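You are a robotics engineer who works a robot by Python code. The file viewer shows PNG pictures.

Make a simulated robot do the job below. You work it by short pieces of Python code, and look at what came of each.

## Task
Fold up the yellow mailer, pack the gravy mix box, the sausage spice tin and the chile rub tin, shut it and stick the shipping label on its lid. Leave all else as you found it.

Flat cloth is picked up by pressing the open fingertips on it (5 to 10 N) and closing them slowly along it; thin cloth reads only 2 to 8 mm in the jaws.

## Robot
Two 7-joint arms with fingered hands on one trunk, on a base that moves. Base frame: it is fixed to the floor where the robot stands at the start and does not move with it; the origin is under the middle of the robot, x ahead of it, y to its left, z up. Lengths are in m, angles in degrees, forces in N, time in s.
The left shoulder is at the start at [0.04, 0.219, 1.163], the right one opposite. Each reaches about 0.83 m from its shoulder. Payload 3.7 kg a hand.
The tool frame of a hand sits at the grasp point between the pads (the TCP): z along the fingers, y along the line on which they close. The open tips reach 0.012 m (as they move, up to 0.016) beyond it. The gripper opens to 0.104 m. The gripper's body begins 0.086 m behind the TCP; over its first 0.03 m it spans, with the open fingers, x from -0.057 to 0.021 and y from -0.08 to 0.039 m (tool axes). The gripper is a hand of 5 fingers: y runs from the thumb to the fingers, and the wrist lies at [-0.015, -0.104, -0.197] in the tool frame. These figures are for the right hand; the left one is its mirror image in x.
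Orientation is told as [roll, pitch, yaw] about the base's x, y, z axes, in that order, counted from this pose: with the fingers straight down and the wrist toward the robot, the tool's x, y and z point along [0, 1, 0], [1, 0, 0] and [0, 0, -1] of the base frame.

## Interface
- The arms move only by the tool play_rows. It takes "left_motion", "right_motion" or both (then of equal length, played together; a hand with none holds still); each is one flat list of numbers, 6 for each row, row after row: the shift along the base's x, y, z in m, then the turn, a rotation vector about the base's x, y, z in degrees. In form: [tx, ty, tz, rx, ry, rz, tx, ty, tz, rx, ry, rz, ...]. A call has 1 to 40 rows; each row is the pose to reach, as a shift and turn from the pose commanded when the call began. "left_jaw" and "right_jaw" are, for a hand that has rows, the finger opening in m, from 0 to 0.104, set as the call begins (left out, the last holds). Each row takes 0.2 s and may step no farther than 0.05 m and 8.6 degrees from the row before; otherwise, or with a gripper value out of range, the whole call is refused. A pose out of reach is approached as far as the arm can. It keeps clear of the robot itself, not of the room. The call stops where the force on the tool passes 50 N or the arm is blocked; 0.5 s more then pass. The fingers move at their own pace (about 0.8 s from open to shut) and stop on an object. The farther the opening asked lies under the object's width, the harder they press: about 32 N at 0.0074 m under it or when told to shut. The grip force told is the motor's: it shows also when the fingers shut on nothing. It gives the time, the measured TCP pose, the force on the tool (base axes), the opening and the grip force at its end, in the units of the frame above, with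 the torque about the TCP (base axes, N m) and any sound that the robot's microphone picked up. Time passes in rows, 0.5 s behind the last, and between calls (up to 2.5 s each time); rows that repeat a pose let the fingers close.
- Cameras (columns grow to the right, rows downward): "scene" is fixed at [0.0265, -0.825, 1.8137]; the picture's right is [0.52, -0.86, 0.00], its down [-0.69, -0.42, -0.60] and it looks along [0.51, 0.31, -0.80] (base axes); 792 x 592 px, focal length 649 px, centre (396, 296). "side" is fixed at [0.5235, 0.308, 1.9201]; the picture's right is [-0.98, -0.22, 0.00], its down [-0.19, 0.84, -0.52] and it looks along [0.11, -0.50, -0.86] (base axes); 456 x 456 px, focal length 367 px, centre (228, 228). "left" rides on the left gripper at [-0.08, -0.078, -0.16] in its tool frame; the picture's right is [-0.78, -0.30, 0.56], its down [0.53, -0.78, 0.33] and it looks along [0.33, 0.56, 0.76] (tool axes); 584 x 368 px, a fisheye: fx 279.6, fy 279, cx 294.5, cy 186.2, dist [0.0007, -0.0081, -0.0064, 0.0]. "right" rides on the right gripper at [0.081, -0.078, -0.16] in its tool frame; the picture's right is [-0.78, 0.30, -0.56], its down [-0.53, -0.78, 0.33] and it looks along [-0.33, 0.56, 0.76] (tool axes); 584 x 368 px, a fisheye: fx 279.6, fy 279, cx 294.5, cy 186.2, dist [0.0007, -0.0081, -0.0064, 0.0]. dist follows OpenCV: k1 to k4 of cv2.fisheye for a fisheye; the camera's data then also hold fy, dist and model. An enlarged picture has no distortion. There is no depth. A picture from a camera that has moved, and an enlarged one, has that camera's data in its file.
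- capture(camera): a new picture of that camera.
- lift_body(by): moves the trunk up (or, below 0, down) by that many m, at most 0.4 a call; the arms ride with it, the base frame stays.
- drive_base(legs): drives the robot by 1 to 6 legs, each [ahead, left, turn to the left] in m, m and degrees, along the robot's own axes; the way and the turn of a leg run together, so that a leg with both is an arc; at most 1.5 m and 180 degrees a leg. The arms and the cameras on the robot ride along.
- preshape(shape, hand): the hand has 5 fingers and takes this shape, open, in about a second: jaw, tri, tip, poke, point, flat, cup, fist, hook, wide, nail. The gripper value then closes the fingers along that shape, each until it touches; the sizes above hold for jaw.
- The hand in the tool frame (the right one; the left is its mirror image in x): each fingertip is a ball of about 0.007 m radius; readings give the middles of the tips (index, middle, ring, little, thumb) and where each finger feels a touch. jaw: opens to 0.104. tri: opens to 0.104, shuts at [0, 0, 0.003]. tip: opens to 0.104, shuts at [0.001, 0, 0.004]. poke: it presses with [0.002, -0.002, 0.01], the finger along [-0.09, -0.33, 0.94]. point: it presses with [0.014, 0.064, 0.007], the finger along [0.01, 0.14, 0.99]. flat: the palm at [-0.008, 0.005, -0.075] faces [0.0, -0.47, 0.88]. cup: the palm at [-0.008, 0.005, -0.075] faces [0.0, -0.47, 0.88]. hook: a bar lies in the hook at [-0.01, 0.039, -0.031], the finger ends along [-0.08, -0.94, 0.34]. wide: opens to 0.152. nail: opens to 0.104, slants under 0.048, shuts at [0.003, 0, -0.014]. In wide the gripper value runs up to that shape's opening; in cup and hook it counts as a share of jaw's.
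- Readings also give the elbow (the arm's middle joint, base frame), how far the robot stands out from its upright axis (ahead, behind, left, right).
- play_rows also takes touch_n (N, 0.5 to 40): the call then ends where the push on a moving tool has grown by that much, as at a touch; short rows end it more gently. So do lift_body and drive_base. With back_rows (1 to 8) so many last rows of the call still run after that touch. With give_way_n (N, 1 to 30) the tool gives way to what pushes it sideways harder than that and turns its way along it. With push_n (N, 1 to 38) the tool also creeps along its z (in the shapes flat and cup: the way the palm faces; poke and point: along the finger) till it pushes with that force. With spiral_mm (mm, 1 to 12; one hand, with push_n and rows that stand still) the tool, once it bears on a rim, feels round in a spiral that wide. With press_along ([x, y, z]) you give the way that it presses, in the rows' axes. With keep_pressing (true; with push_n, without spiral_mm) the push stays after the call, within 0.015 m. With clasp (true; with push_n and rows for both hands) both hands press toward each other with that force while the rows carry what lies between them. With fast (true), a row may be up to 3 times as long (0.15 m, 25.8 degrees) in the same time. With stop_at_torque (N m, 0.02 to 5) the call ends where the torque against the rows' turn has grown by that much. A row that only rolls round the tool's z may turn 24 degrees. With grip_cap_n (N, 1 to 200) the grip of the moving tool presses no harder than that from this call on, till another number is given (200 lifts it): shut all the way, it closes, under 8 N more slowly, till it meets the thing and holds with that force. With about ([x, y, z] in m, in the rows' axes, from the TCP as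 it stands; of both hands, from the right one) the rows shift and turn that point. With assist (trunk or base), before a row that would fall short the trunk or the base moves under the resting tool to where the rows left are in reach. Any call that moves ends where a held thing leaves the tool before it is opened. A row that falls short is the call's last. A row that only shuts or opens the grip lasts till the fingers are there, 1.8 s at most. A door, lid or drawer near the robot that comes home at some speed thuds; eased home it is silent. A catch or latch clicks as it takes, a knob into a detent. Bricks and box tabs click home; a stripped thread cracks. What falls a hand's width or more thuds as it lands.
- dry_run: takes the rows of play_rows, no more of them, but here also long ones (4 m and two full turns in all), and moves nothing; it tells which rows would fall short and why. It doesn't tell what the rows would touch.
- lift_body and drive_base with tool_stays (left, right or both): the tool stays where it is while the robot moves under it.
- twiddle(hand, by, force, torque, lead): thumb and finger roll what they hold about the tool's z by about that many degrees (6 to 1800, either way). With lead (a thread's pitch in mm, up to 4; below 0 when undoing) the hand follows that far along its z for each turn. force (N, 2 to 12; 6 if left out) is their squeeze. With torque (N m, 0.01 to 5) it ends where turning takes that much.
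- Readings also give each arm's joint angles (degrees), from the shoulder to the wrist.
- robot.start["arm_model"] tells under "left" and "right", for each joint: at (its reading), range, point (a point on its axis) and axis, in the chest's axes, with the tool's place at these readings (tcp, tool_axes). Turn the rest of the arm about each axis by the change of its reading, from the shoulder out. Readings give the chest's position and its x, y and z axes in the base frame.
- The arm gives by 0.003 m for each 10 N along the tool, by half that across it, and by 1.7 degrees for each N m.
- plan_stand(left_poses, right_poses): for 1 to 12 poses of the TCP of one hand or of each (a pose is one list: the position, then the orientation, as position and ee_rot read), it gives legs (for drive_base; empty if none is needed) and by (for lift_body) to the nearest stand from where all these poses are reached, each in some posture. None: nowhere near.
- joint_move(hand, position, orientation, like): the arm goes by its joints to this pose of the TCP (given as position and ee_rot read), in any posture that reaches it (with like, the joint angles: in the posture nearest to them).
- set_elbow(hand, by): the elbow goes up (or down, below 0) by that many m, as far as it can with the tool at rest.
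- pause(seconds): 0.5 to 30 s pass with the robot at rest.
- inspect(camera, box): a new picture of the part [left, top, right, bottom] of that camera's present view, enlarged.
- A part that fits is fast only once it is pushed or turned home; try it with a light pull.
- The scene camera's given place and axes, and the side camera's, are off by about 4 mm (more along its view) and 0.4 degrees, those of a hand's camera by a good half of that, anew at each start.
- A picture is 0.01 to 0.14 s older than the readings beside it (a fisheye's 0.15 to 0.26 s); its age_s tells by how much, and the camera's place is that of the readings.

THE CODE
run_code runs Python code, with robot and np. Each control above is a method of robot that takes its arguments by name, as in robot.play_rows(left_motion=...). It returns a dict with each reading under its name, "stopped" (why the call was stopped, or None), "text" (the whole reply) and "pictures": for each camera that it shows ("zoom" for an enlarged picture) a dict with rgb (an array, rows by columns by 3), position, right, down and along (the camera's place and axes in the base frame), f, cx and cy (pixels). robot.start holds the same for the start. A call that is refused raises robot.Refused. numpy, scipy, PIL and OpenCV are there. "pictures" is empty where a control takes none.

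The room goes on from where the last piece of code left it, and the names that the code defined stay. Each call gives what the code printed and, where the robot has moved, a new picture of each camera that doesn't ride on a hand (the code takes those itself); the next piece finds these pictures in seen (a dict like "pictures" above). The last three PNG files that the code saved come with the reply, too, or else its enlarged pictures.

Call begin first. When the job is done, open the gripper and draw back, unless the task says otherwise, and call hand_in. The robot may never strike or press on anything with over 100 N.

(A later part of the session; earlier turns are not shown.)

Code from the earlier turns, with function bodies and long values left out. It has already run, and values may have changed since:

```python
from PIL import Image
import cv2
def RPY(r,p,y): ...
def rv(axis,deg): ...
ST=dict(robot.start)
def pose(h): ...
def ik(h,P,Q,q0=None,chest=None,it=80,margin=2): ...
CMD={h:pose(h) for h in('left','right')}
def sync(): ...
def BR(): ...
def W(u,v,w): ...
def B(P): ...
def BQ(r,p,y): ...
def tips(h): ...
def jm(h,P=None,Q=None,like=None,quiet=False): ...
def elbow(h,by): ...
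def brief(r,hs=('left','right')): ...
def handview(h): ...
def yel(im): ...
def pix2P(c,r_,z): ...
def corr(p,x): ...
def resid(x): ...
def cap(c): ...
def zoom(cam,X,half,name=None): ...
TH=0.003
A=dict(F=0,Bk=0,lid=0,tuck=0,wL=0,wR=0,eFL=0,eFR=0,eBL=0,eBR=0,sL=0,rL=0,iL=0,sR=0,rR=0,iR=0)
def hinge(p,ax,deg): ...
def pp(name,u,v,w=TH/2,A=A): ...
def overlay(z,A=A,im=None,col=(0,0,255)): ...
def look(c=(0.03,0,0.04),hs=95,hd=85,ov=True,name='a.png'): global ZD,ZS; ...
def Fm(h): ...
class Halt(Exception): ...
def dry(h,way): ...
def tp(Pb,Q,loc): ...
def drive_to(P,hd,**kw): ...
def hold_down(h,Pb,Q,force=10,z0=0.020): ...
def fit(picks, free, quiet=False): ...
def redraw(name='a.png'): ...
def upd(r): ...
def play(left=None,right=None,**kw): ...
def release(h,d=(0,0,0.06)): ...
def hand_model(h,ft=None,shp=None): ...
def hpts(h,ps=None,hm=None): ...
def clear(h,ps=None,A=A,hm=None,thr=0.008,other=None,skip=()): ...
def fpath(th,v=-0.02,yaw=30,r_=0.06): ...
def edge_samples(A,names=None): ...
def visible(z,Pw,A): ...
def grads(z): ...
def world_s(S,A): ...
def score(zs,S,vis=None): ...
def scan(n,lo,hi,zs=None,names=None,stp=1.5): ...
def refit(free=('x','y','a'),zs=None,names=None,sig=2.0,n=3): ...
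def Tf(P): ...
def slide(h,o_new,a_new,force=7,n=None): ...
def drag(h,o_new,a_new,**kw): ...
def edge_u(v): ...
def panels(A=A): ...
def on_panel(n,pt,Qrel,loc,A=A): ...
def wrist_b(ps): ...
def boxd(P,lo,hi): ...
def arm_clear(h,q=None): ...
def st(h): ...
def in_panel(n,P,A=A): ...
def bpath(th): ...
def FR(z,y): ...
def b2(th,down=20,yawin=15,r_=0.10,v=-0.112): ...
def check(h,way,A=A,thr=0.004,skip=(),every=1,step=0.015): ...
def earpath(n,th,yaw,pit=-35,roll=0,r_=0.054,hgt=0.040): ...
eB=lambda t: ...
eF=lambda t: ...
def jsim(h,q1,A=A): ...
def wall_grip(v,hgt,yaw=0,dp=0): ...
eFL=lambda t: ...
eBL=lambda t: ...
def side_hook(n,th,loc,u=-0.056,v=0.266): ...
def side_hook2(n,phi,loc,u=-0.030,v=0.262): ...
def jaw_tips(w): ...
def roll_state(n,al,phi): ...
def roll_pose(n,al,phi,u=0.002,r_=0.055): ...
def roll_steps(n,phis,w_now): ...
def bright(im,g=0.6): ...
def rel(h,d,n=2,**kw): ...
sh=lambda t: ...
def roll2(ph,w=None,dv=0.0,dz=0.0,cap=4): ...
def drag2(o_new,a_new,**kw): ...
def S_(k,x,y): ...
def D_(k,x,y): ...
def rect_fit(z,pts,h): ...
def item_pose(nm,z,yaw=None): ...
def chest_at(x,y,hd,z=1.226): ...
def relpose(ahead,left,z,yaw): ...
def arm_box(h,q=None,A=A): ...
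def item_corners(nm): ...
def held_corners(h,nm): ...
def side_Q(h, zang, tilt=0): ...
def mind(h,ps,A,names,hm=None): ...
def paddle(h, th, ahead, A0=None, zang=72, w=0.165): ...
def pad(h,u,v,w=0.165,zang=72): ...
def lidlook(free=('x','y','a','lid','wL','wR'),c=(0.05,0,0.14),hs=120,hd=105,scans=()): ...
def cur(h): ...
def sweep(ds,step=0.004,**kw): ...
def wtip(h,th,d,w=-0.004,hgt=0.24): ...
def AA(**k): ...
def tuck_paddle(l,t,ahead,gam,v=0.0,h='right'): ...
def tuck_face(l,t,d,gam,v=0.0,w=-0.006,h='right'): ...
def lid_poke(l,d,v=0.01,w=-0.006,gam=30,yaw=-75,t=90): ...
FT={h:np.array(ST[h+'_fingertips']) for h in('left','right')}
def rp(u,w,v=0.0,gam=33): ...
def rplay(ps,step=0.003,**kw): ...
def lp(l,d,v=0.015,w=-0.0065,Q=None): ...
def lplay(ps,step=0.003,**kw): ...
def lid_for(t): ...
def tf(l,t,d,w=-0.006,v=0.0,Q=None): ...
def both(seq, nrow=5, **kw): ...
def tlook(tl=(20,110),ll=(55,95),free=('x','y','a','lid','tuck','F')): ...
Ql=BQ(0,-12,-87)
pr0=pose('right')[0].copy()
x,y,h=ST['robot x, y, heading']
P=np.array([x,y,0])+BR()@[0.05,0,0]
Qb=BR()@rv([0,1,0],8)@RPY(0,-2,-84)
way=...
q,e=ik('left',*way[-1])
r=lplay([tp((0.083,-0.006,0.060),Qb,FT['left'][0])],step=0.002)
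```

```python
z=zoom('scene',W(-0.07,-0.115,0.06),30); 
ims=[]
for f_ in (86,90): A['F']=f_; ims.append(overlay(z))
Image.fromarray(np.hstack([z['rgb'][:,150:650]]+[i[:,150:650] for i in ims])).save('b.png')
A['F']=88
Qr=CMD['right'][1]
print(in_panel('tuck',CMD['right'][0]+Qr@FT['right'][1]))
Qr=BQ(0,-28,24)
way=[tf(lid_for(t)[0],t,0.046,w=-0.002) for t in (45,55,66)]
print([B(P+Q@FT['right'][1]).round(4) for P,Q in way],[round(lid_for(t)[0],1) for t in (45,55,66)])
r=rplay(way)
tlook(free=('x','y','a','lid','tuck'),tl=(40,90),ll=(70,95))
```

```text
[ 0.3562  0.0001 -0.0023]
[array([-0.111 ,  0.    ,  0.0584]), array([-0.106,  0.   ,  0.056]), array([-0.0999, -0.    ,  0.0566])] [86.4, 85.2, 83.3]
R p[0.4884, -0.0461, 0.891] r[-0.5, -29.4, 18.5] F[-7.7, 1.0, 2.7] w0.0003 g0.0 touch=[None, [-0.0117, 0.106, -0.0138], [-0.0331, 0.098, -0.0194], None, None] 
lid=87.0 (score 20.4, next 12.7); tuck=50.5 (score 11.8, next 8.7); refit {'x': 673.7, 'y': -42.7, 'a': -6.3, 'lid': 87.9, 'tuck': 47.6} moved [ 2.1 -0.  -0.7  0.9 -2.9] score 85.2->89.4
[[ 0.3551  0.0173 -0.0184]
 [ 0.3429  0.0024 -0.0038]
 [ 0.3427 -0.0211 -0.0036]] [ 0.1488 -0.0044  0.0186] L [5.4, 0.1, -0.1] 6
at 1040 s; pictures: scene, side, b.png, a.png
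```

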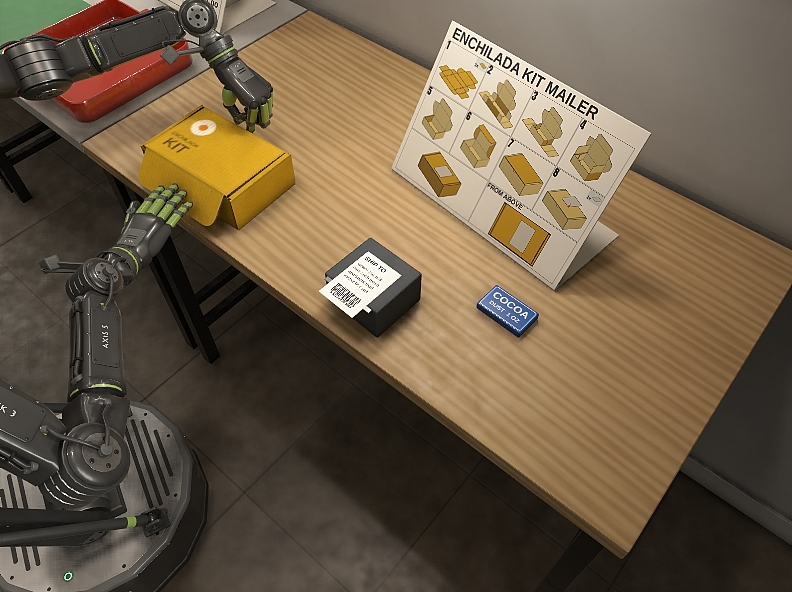

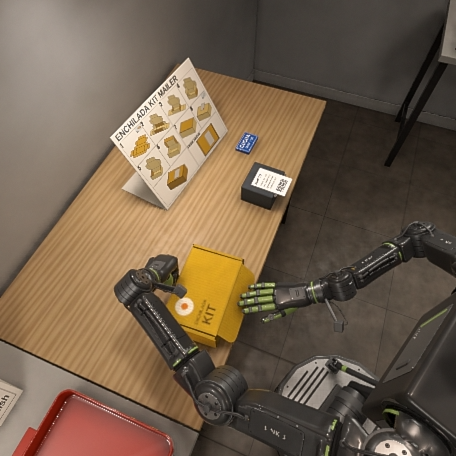

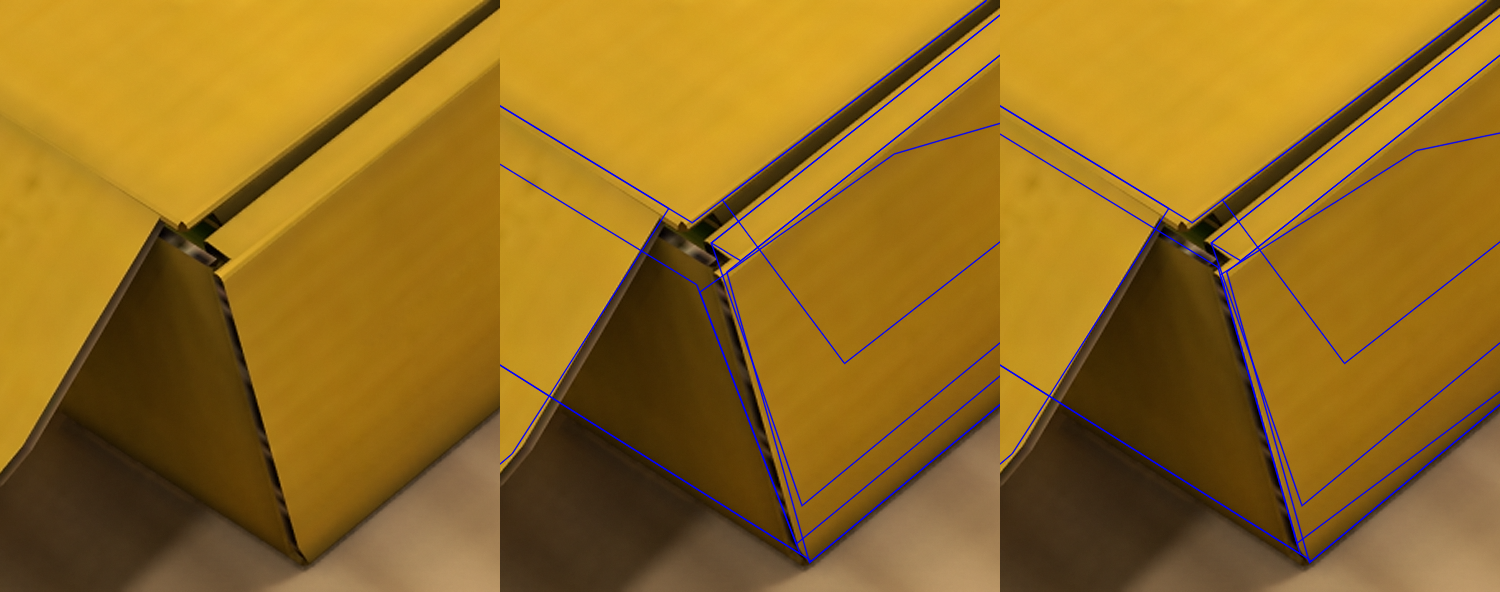

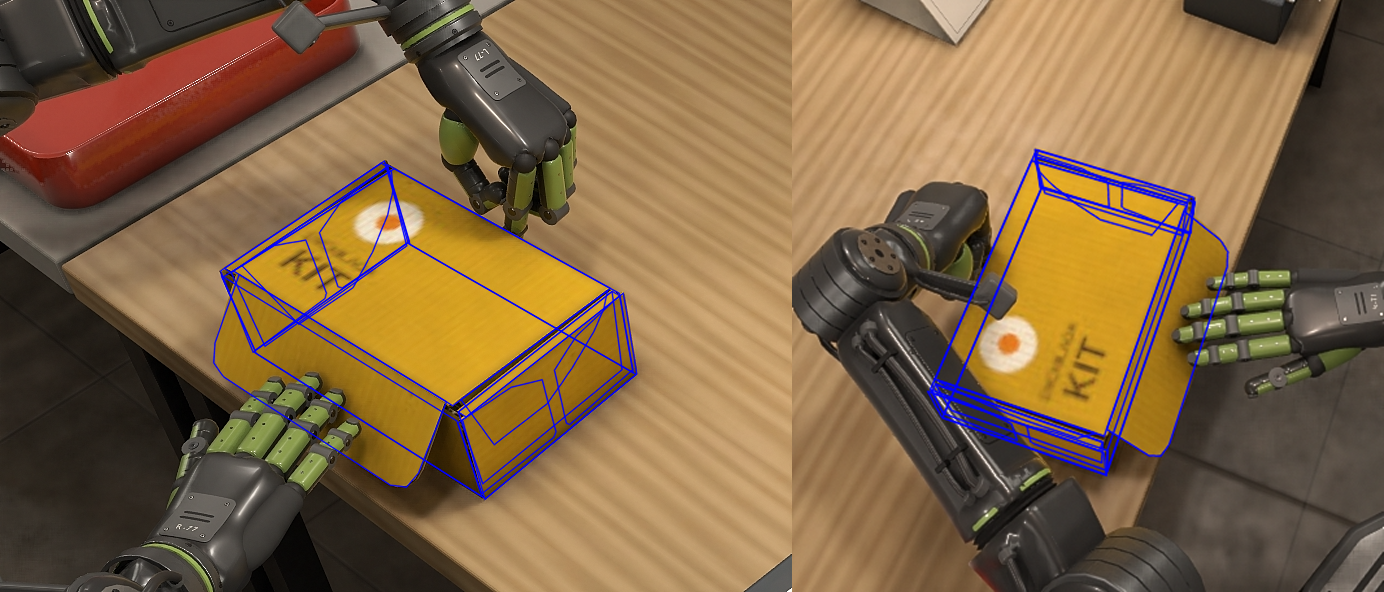

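```python
A['F']=90
print(B(tips('right')[1]),cur('right'))
def rt(u,w,v=0.0): return tp((u,v,w),Qr,FT['right'][1])
for t in (55,65,75,80,85,90,95,100):
    l,s_=lid_for(t); P,Q=tf(l,t,0.047,w=-0.007); print(t,round(l,1),round(s_,4),B(P+Q@FT['right'][1]).round(4))
r=rplay([rt(-0.101,0.049),rt(-0.096,0.047),rt(-0.091,0.048)],step=0.002)
print(B(tips('right')[1]))
tlook(free=('x','y','a','lid','tuck'),tl=(50,95),ll=(70,95))
```

```text
[-0.1044  0.0024  0.0593] [-0.102  -0.0006  0.0566]
55 86.4 0.0094 [-0.1101  0.      0.0546]
65 85.1 0.0125 [-0.1046  0.      0.0529]
75 82.8 0.0184 [-0.0989  0.      0.0552]
80 80.9 0.0236 [-0.096  0.     0.059]
85 78.0 0.0312 [-0.0931 -0.      0.0657]
90 73.7 0.0425 [-0.0899  0.      0.0763]
95 68.0 0.0576 [-0.0856  0.      0.0911]
100 60.9 0.0762 [-0.0791  0.      0.1088]
R p[0.4957, -0.0474, 0.8852] r[-0.9, -31.2, 18.8] F[-16.4, 1.0, 8.4] w0.0003 g0.0 touch=[None, [-0.0127, 0.1102, -0.0165], [-0.0326, 0.098, -0.0189], None, None] 
[-0.0997  0.0003  0.0565]
lid=86.0 (score 20.0, next 12.2); tuck=59.0 (score 11.7, next 8.9); refit {'x': 676.5, 'y': -42.0, 'a': -6.0, 'lid': 87.6, 'tuck': 54.8} moved [ 2.8  0.7  1.   1.6 -4.2] score 81.3->89.6
[[ 0.3542  0.016  -0.0197]
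 [ 0.3435 -0.0001 -0.0047]
 [ 0.3445 -0.0232 -0.0039]] [ 0.1488 -0.0046  0.0188] L [13.8, -0.8, -0.5] 6
at 1042 s; pictures: scene, side, a.png
```

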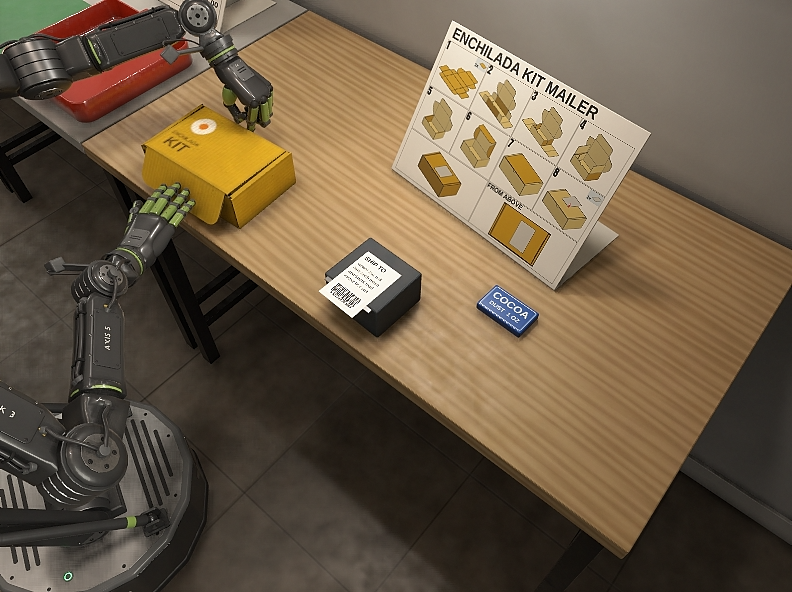

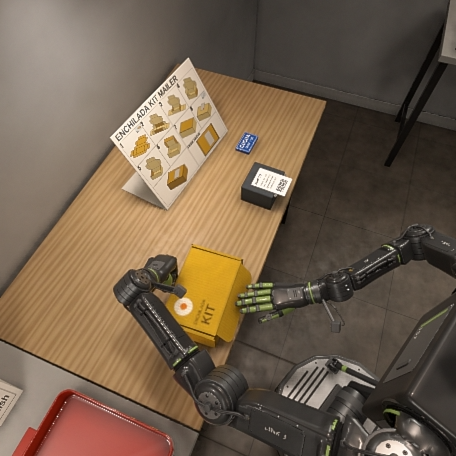

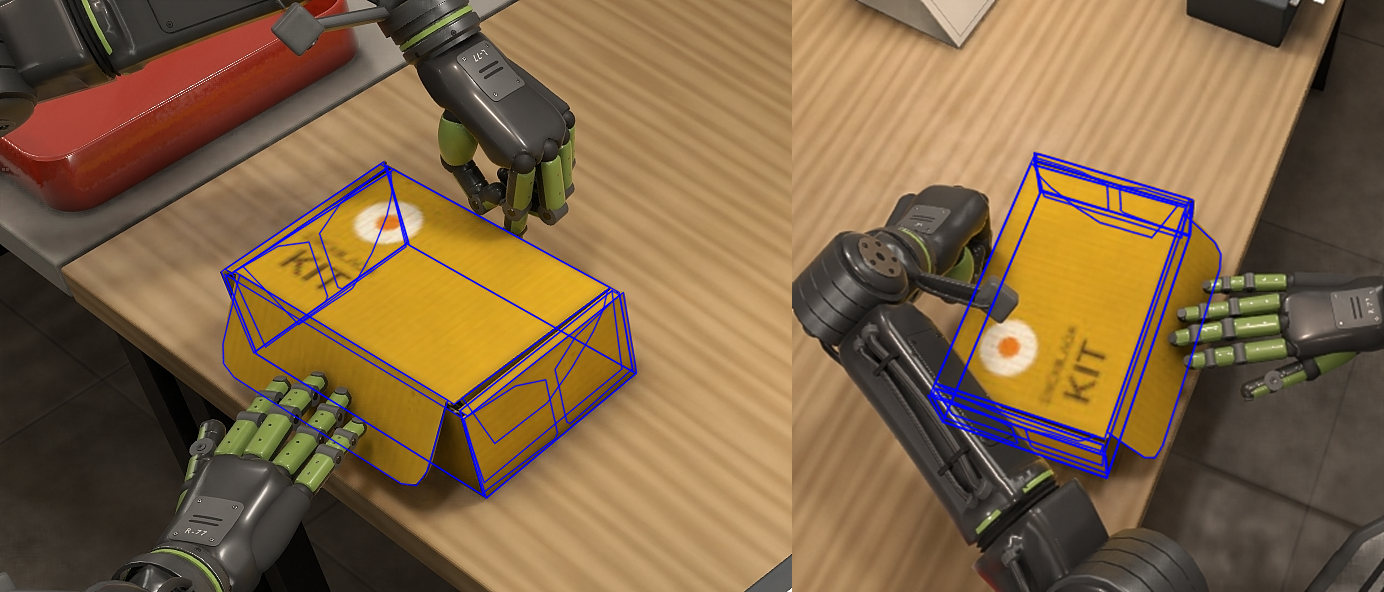

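```python
r=rplay([rt(-0.102,0.052),rt(-0.111,0.053)],step=0.003)
print(B(tips('right')[1]),cur('right'))
tlook(free=('x','y','a','lid','tuck'),tl=(30,70),ll=(70,95))
print(B(pp('tuck',0.376,0,0)),B(pp('tuck',0.376,0,TH)))
```

```text
R p[0.4827, -0.0461, 0.8878] r[-0.2, -28.9, 18.2] F[-1.9, 0.1, 4.6] w0.0003 g0.0 touch=[None, [-0.0127, 0.1075, -0.015], [-0.0343, 0.0999, -0.0191], None, None] 
[-0.1131 -0.0003  0.0559] [-0.111  0.     0.053]
lid=90.0 (score 15.2, next 11.9); tuck=42.0 (score 8.9, next 7.6); refit {'x': 672.8, 'y': -40.4, 'a': -5.4, 'lid': 88.0, 'tuck': 49.2} moved [-3.7  1.6  1.6 -2.   7.2] score 75.1->86.9
[[ 0.3594  0.0162 -0.0201]
 [ 0.3483 -0.0005 -0.0065]
 [ 0.3471 -0.0229 -0.006 ]] [ 0.1474 -0.007   0.0192] L [4.2, -1.1, 1.1] 6
[-0.1231  0.      0.0311] [-0.1209 -0.      0.029 ]
at 1045 s; pictures: scene, side, a.png
```

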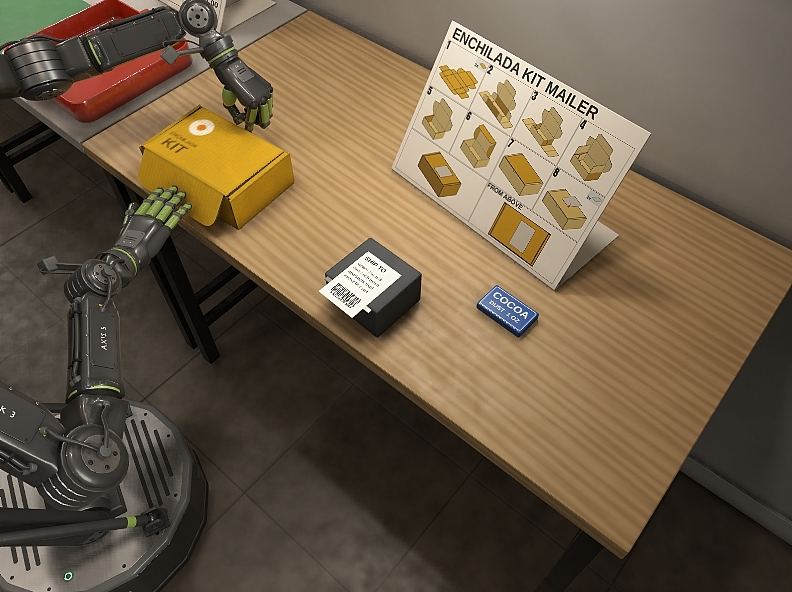

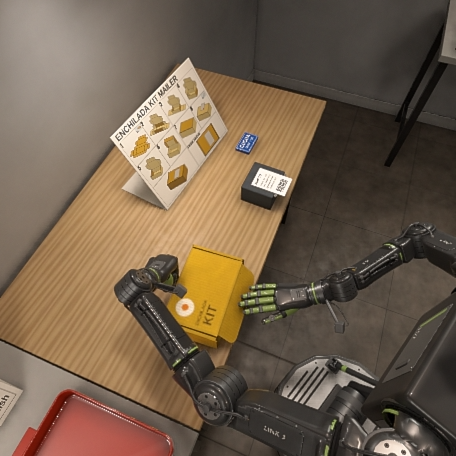

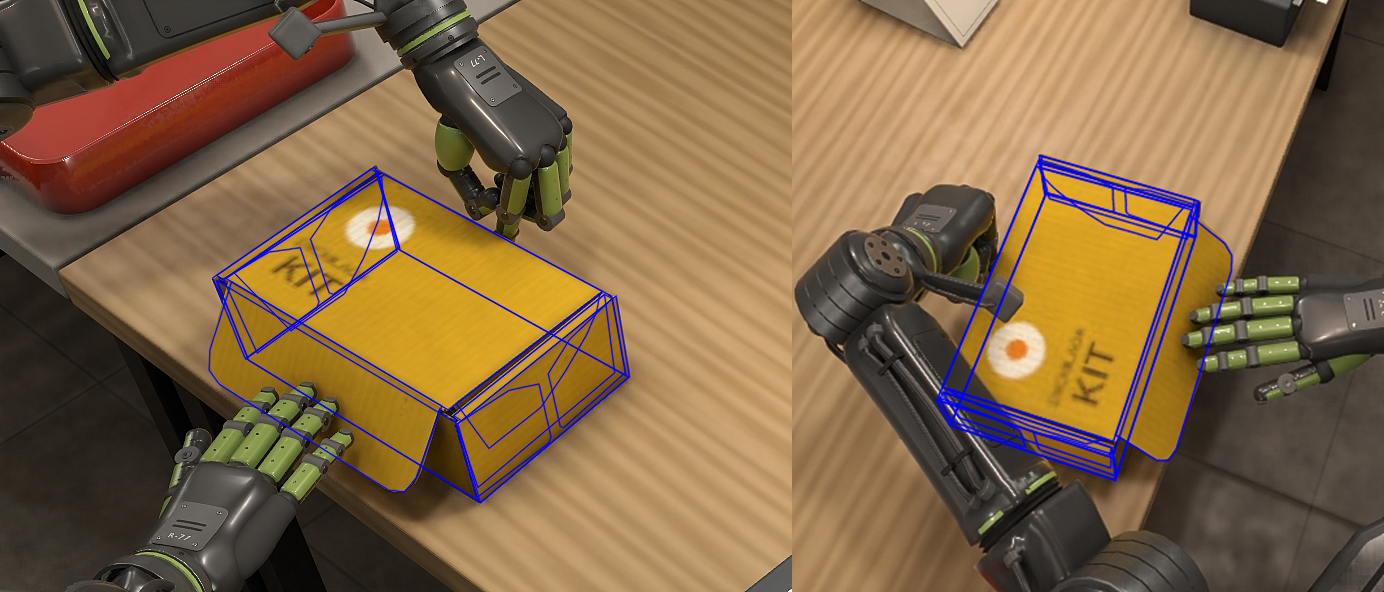

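```python
r=rplay([rt(-0.119,0.044),rt(-0.127,0.034),rt(-0.1285,0.030)],step=0.002)
print(B(tips('right')[1]),B(tips('right')[2]),cur('right'))
tlook(free=('x','y','a','lid','tuck'),tl=(30,70),ll=(70,95))
print(B(pp('tuck',0.376,0,0)),B(pp('tuck',0.376,0,TH)))
z=zoom('scene',W(-0.125,-0.02,0.035),28); z2=zoom('side',W(-0.125,-0.01,0.035),22)
Image.fromarray(np.hstack([z['rgb'],cv2.resize(z2['rgb'],(592,592))])).save('b.png')
```

```text
R p[0.4634, -0.0433, 0.8616] r[-0.3, -28.6, 18.0] F[-2.0, -0.2, 1.7] w0.0003 g0.1 touch=[None, [-0.0135, 0.111, -0.0156], [-0.0359, 0.103, -0.0208], None, None] 
[-0.1271  0.0009  0.0275] [-0.1276 -0.0232  0.0277] [-0.1285 -0.      0.03  ]
lid=88.0 (score 19.3, next 12.1); tuck=49.5 (score 13.6, next 10.7); refit {'x': 672.1, 'y': -41.7, 'a': -6.0, 'lid': 87.7, 'tuck': 50.5} moved [-0.8 -1.3 -1.7 -0.3  1. ] score 89.1->93.5
[[ 0.3917  0.0171 -0.0172]
 [ 0.3812  0.001  -0.0011]
 [ 0.3813 -0.0231 -0.0015]] [ 0.1468 -0.0067  0.0179] L [1.6, 1.7, 0.6] 6
[-0.1222 -0.      0.0308] [-0.1199 -0.      0.0288]
at 1049 s; pictures: scene, side, a.png, b.png
```

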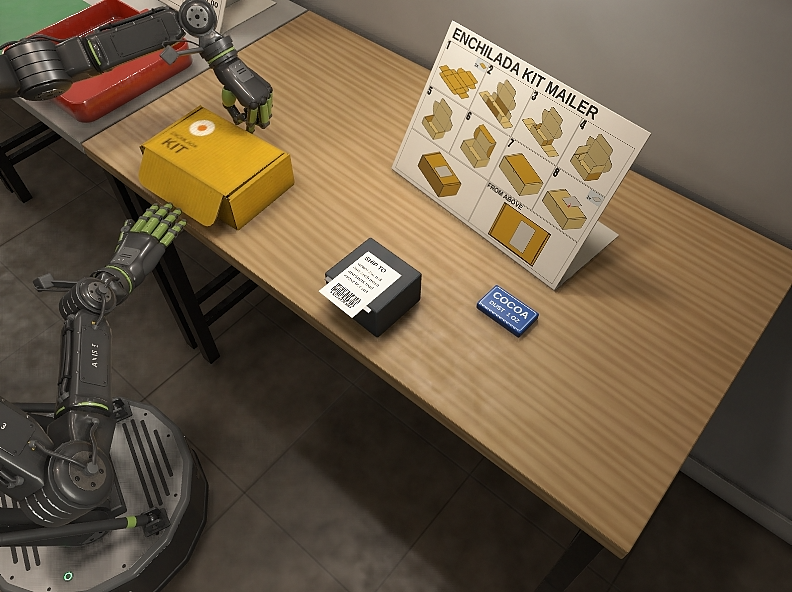

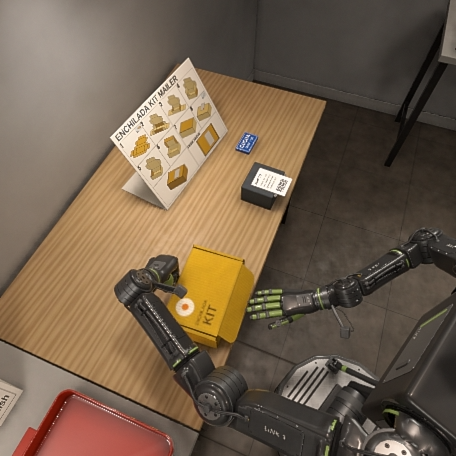

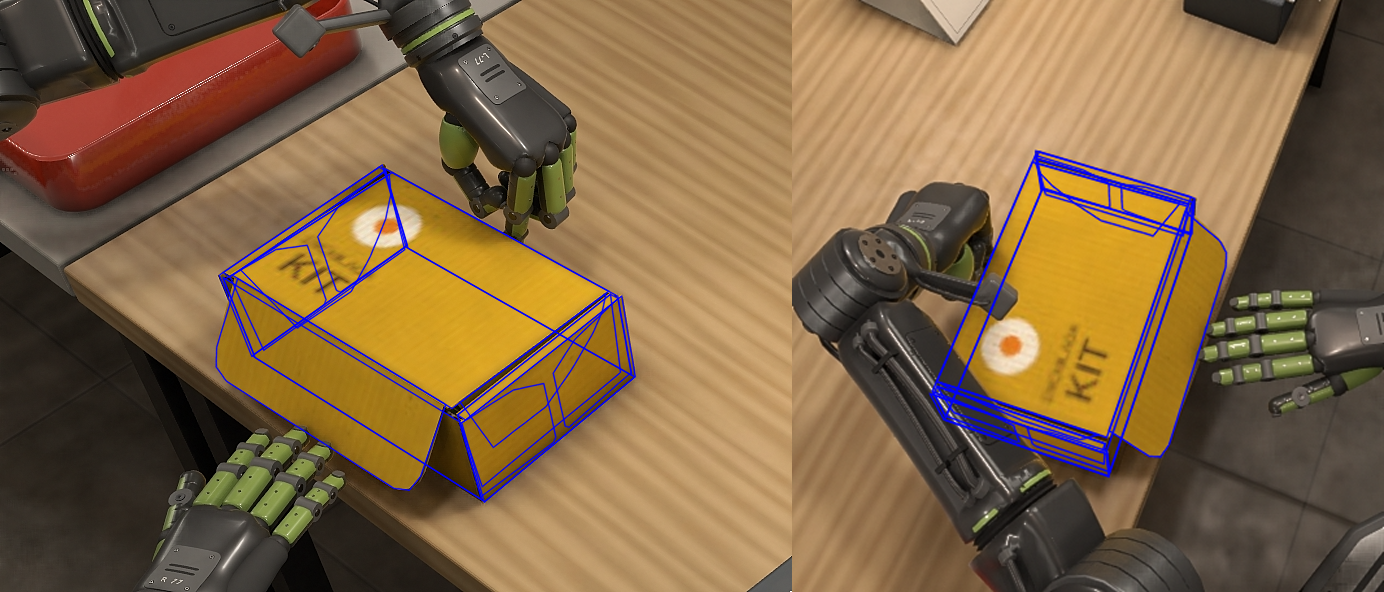

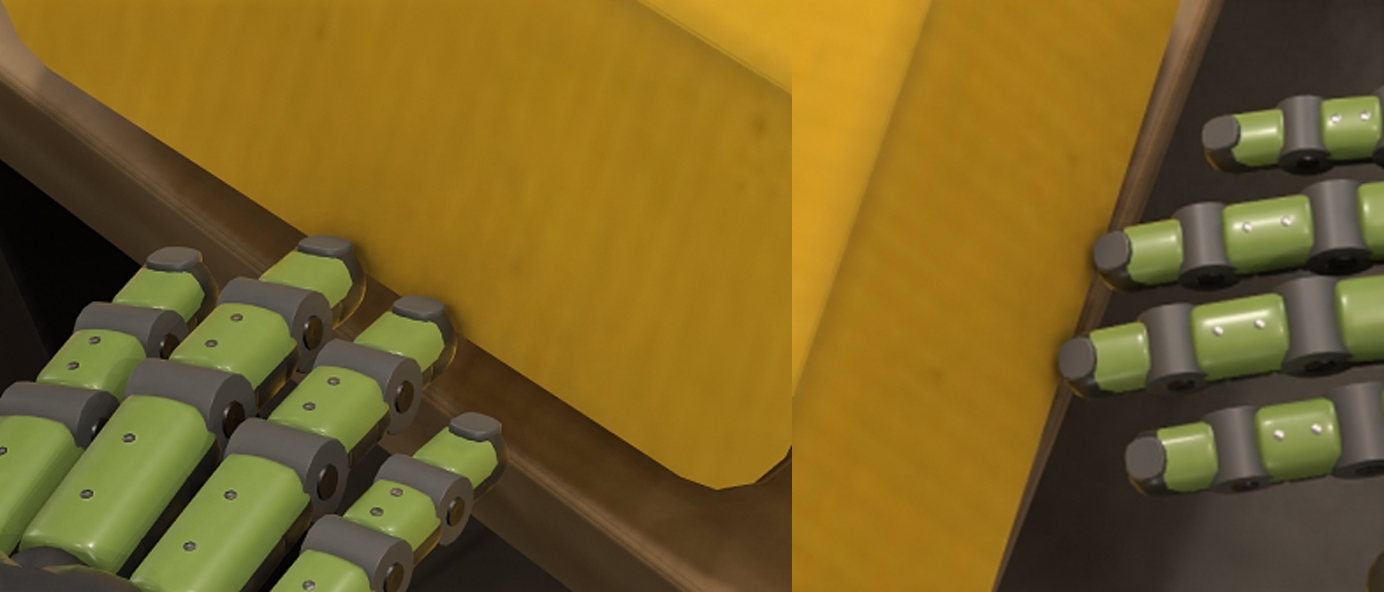

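```python
def edge(l,t): return B(pp('tuck',0.376,0,0,A=AA(lid=l,tuck=t)))
E0=edge(A['lid'],A['tuck']); c0=cur('right')
seq=[(84,56),(80,63),(75,71)]
way=[rt(c0[0]+edge(*s_)[0]-E0[0]+0.001,c0[2]+edge(*s_)[2]-E0[2],c0[1]) for s_ in seq]
print([edge(*s_).round(4) for s_ in seq])
r=rplay(way,step=0.002)
print(B(tips('right')[1]),cur('right'))
A['lid'],A['tuck']=seq[-1]
tlook(free=('x','y','a','lid','tuck'),tl=(40,95),ll=(60,92))
```

```text
[array([-0.1199,  0.    ,  0.0392]), array([-0.1157,  0.    ,  0.0474]), array([-0.11  ,  0.    ,  0.0581])]
R p[0.4744, -0.0464, 0.8898] r[-0.1, -28.3, 18.1] F[-1.1, 0.4, 1.0] w0.0003 g0.1 touch=[None, [-0.0116, 0.1078, -0.0139], None, None, None] 
[-0.1158  0.      0.0577] [-0.1147  0.0001  0.0574]
lid=88.0 (score 17.5, next 13.2); tuck=40.0 (score 9.3, next 6.7); refit {'x': 671.2, 'y': -38.6, 'a': -4.7, 'lid': 88.0, 'tuck': 41.2} moved [-0.9  3.1  3.8  0.   1.2] score 75.9->89.5
[[ 0.3652  0.0152 -0.0171]
 [ 0.3519 -0.0005 -0.0054]
 [ 0.3506 -0.0251 -0.0054]] [ 0.1478 -0.0055  0.018 ] L [2.4, -1.4, -0.9] 6
at 1053 s; pictures: scene, side, a.png
```

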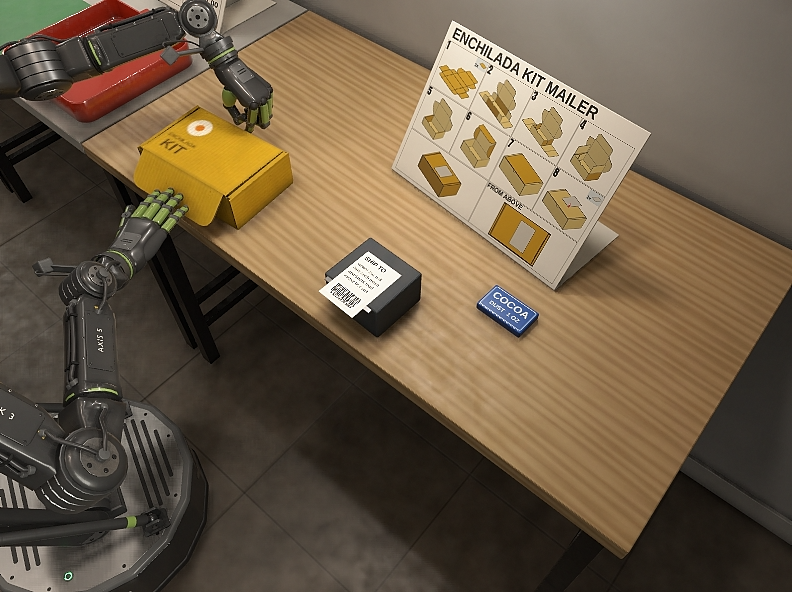

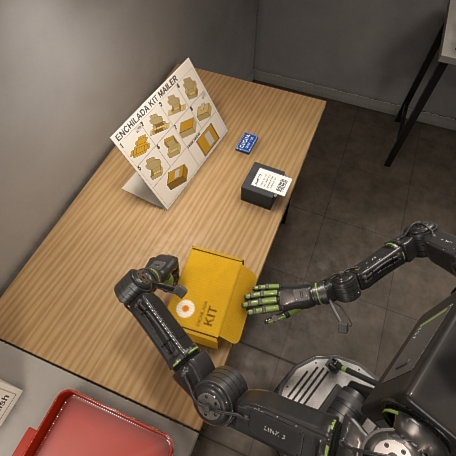

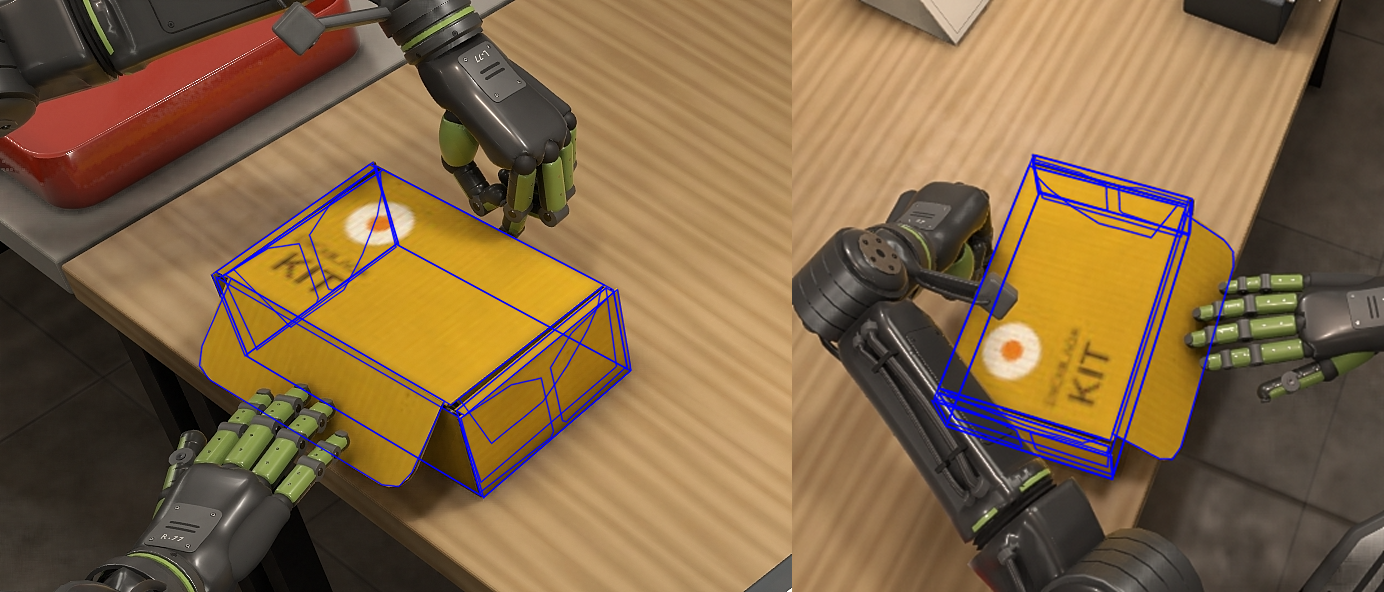

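```python
r=rplay([rt(-0.135,0.075),rt(-0.16,0.09),rt(-0.185,0.10)],step=0.004)
upd(robot.pause(seconds=1))
look((-0.02,0,0.09),hs=115,hd=100)
scan('lid',40,92,names=['lid','wR'],stp=1); scan('tuck',0,70); refit(('x','y','a','lid','tuck')); refit(('F','Bk','lid','tuck')); redraw()
```

```text
R p[0.4045, -0.0386, 0.9317] r[0.0, -28.0, 18.0] F[-0.1, -0.3, 0.0] w0.0003 g0.2 
lid=73.0 (score 17.3, next 11.2); tuck=34.5 (score 10.6, next 8.6); refit {'x': 670.5, 'y': -38.5, 'a': -4.7, 'lid': 72.9, 'tuck': 35.5} moved [-0.7  0.2  0.1 -0.1  1. ] score 70.0->70.6
refit {'F': 89.5, 'Bk': 90.4, 'lid': 73.0, 'tuck': 35.5} moved [-0.5 -0.   0.  -0. ] score 71.0->71.0
at 1059 s; pictures: scene, side, a.png
```

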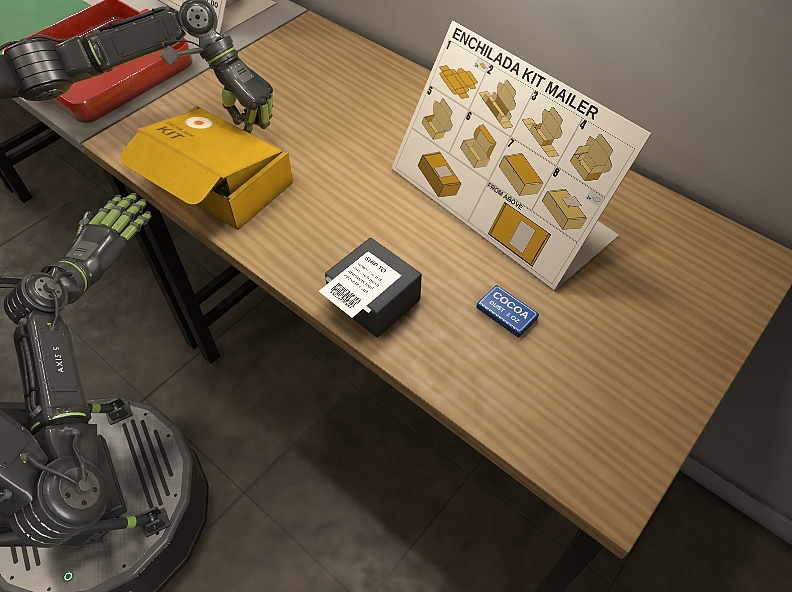

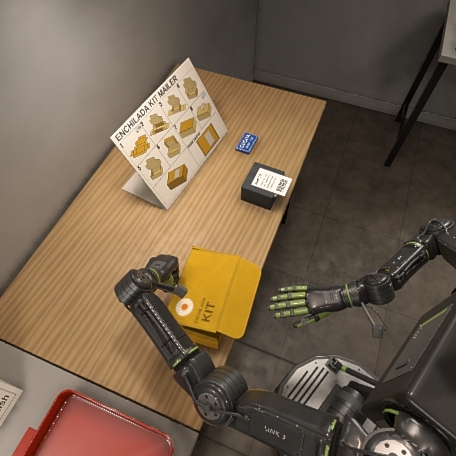

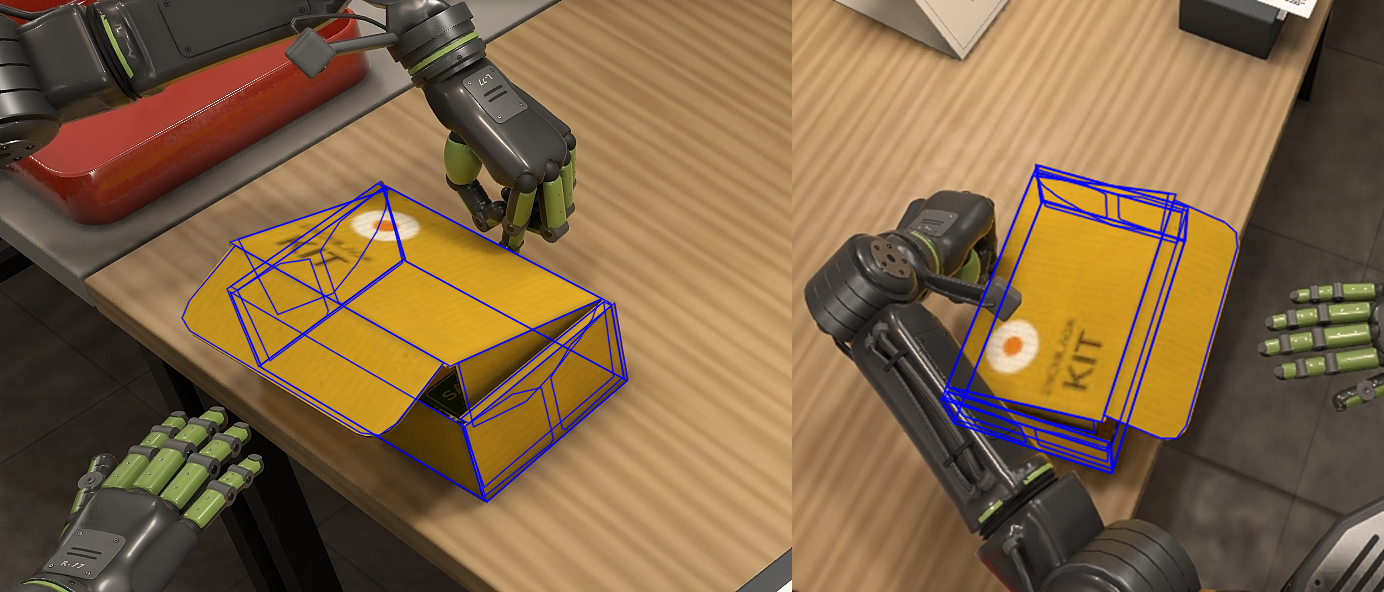

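```python
FT['right']=np.array(ST['right_fingertips']); print(FT['right'])
def QV(yaw,roll,gam=28): return BR()@rv([0,0,1],yaw)@rv([1,0,0],roll)@rv([0,1,0],-gam)@RPY(0,0,0)
for yaw in (20,24,28,32):
    Q=QV(yaw,21); d=(FT['right']-FT['right'][1])@Q.T@BR(); print(yaw,d[[0,2,3,4]].round(4).tolist())
E=B(pp('tuck',0.376,0,TH/2)); print('edge',E)
```

```text
[[ 0.0116  0.097  -0.0254]
 [-0.0115  0.1059 -0.0195]
 [-0.0331  0.0981 -0.0236]
 [-0.0546  0.0761 -0.0376]
 [ 0.0404  0.0564 -0.0466]]
20 [[-0.0172, 0.0163, 0.0092], [-0.0014, -0.0219, -0.0078], [-0.0187, -0.0504, -0.0136], [-0.0695, 0.026, 0.0192]]
24 [[-0.0183, 0.015, 0.0092], [0.0001, -0.022, -0.0078], [-0.0151, -0.0516, -0.0136], [-0.0712, 0.0211, 0.0192]]
28 [[-0.0193, 0.0137, 0.0092], [0.0017, -0.0219, -0.0078], [-0.0115, -0.0525, -0.0136], [-0.0725, 0.0161, 0.0192]]
32 [[-0.0202, 0.0123, 0.0092], [0.0032, -0.0218, -0.0078], [-0.0078, -0.0532, -0.0136], [-0.0734, 0.011, 0.0192]]
edge [-0.135   0.      0.0985]
at 1059 s; pictures: none, as the robot has not moved
```

```python
Qv=QV(26,21)
def vp(u,w,v=0.0): 
    loc=(FT['right'][1]+FT['right'][2])/2
    return tp((u,v-0.008,w),Qv,loc)
way=[vp(E[0]-0.03,E[2]),vp(E[0]-0.011,E[2])]
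check('right',way,thr=0.008); 
r=play(right=way,step=0.008)
T_=np.array([B(t) for t in tips('right')]); print(T_[1:3].round(4),ST['right_joint angles'])
dw=E[2]-T_[1:3,2].mean(); print('dw',dw)
def edge(l,t): return B(pp('tuck',0.376,0,TH/2,A=AA(lid=l,tuck=t)))
print([edge(*s_).round(4) for s_ in [(73,35.5),(69,45),(64,56),(61,64),(57,75),(54,90)]])
z=zoom('scene',W(-0.135,-0.01,0.1),28); z2=zoom('side',W(-0.135,-0.01,0.1),22)
Image.fromarray(np.hstack([z['rgb'],cv2.resize(z2['rgb'],(592,592))])).save('b.png')
```

```text
row 5 / 6 ring3-tuck 4, mid3-tuck 4 
  obst {} q end [ 35.  42. -70. 130.  20. -35.  52.]
R p[0.4321, -0.0211, 0.9427] r[23.5, -26.3, 10.4] F[0.0, -0.4, -0.5] w0.0003 g0.2 
[[-0.1483  0.0033  0.1015]
 [-0.1474 -0.0187  0.0937]] [35.2, 42.3, -70.7, 130.1, 18.9, -35.2, 53.3]
dw 0.0008864542568376987
[array([-0.135 , -0.    ,  0.0983]), array([-0.1291, -0.    ,  0.1021]), array([-0.1205,  0.    ,  0.1077]), array([-0.1136,  0.    ,  0.1096]), array([-0.1028, -0.    ,  0.112 ]), array([-0.0873,  0.    ,  0.1088])]
at 1061 s; pictures: scene, side, b.png
```

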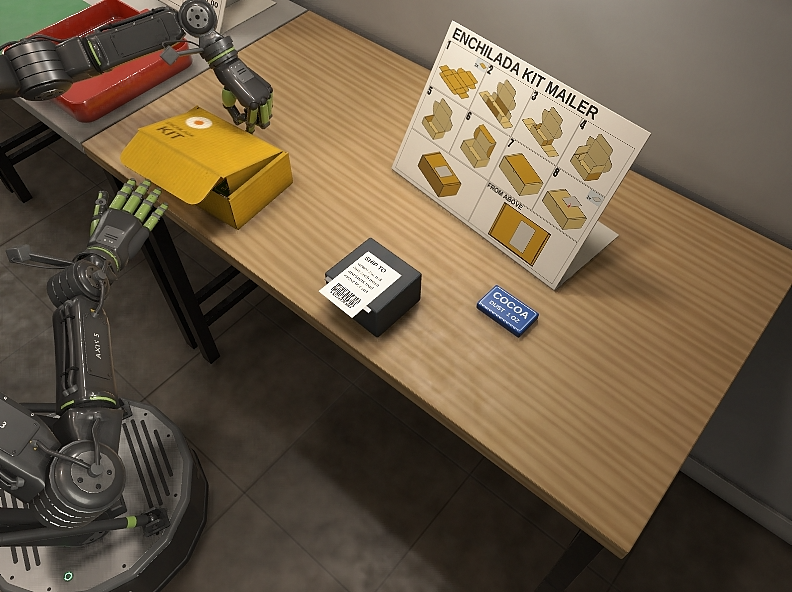

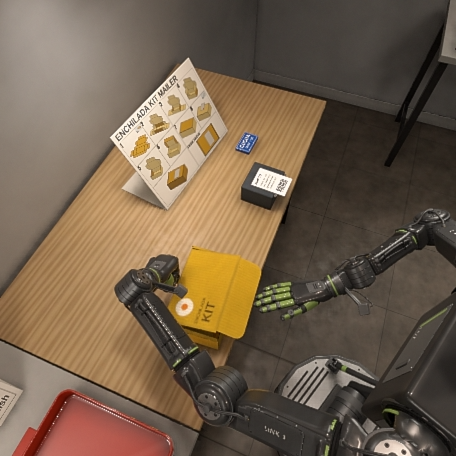

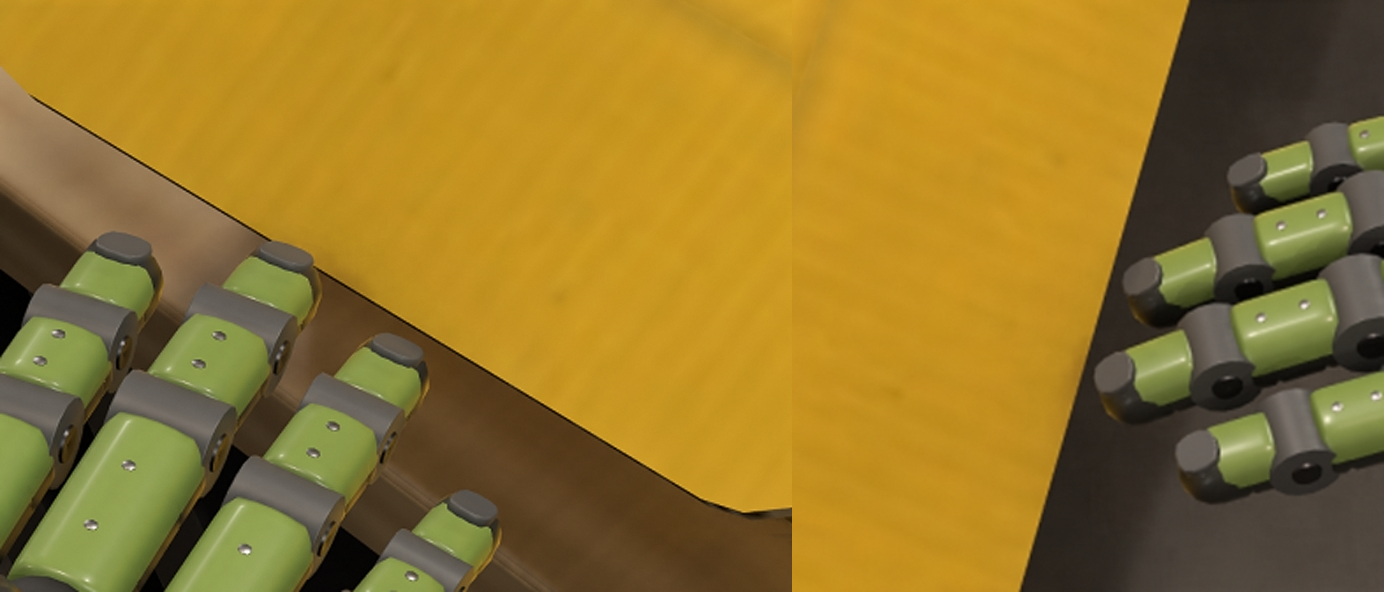

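```python
r=rplay([vp(-0.139,0.0995),vp(-0.132,0.1015),vp(-0.1235,0.106),vp(-0.116,0.109)],step=0.002)
A['lid'],A['tuck']=61,64
tlook(free=('x','y','a','lid','tuck'),tl=(30,95),ll=(45,88))
```

```text
R p[0.4637, -0.024, 0.956] r[23.4, -26.1, 10.8] F[-4.0, 0.4, 1.4] w0.0003 g0.0 touch=[None, [-0.0137, 0.1092, -0.0172], [-0.03, 0.105, -0.0226], None, None] 
lid=59.0 (score 18.3, next 9.4); tuck=66.0 (score 11.8, next 9.4); refit {'x': 673.0, 'y': -37.5, 'a': -4.9, 'lid': 59.9, 'tuck': 62.8} moved [ 2.5  0.9 -0.6  0.9 -3.2] score 67.2->74.1
[[ 0.391   0.0164 -0.0195]
 [ 0.3801  0.0032 -0.0024]
 [ 0.3835 -0.0198  0.0057]] [ 0.138  -0.0102  0.0143] L [4.1, -0.5, -0.9] 6
at 1066 s; pictures: scene, side, a.png
```

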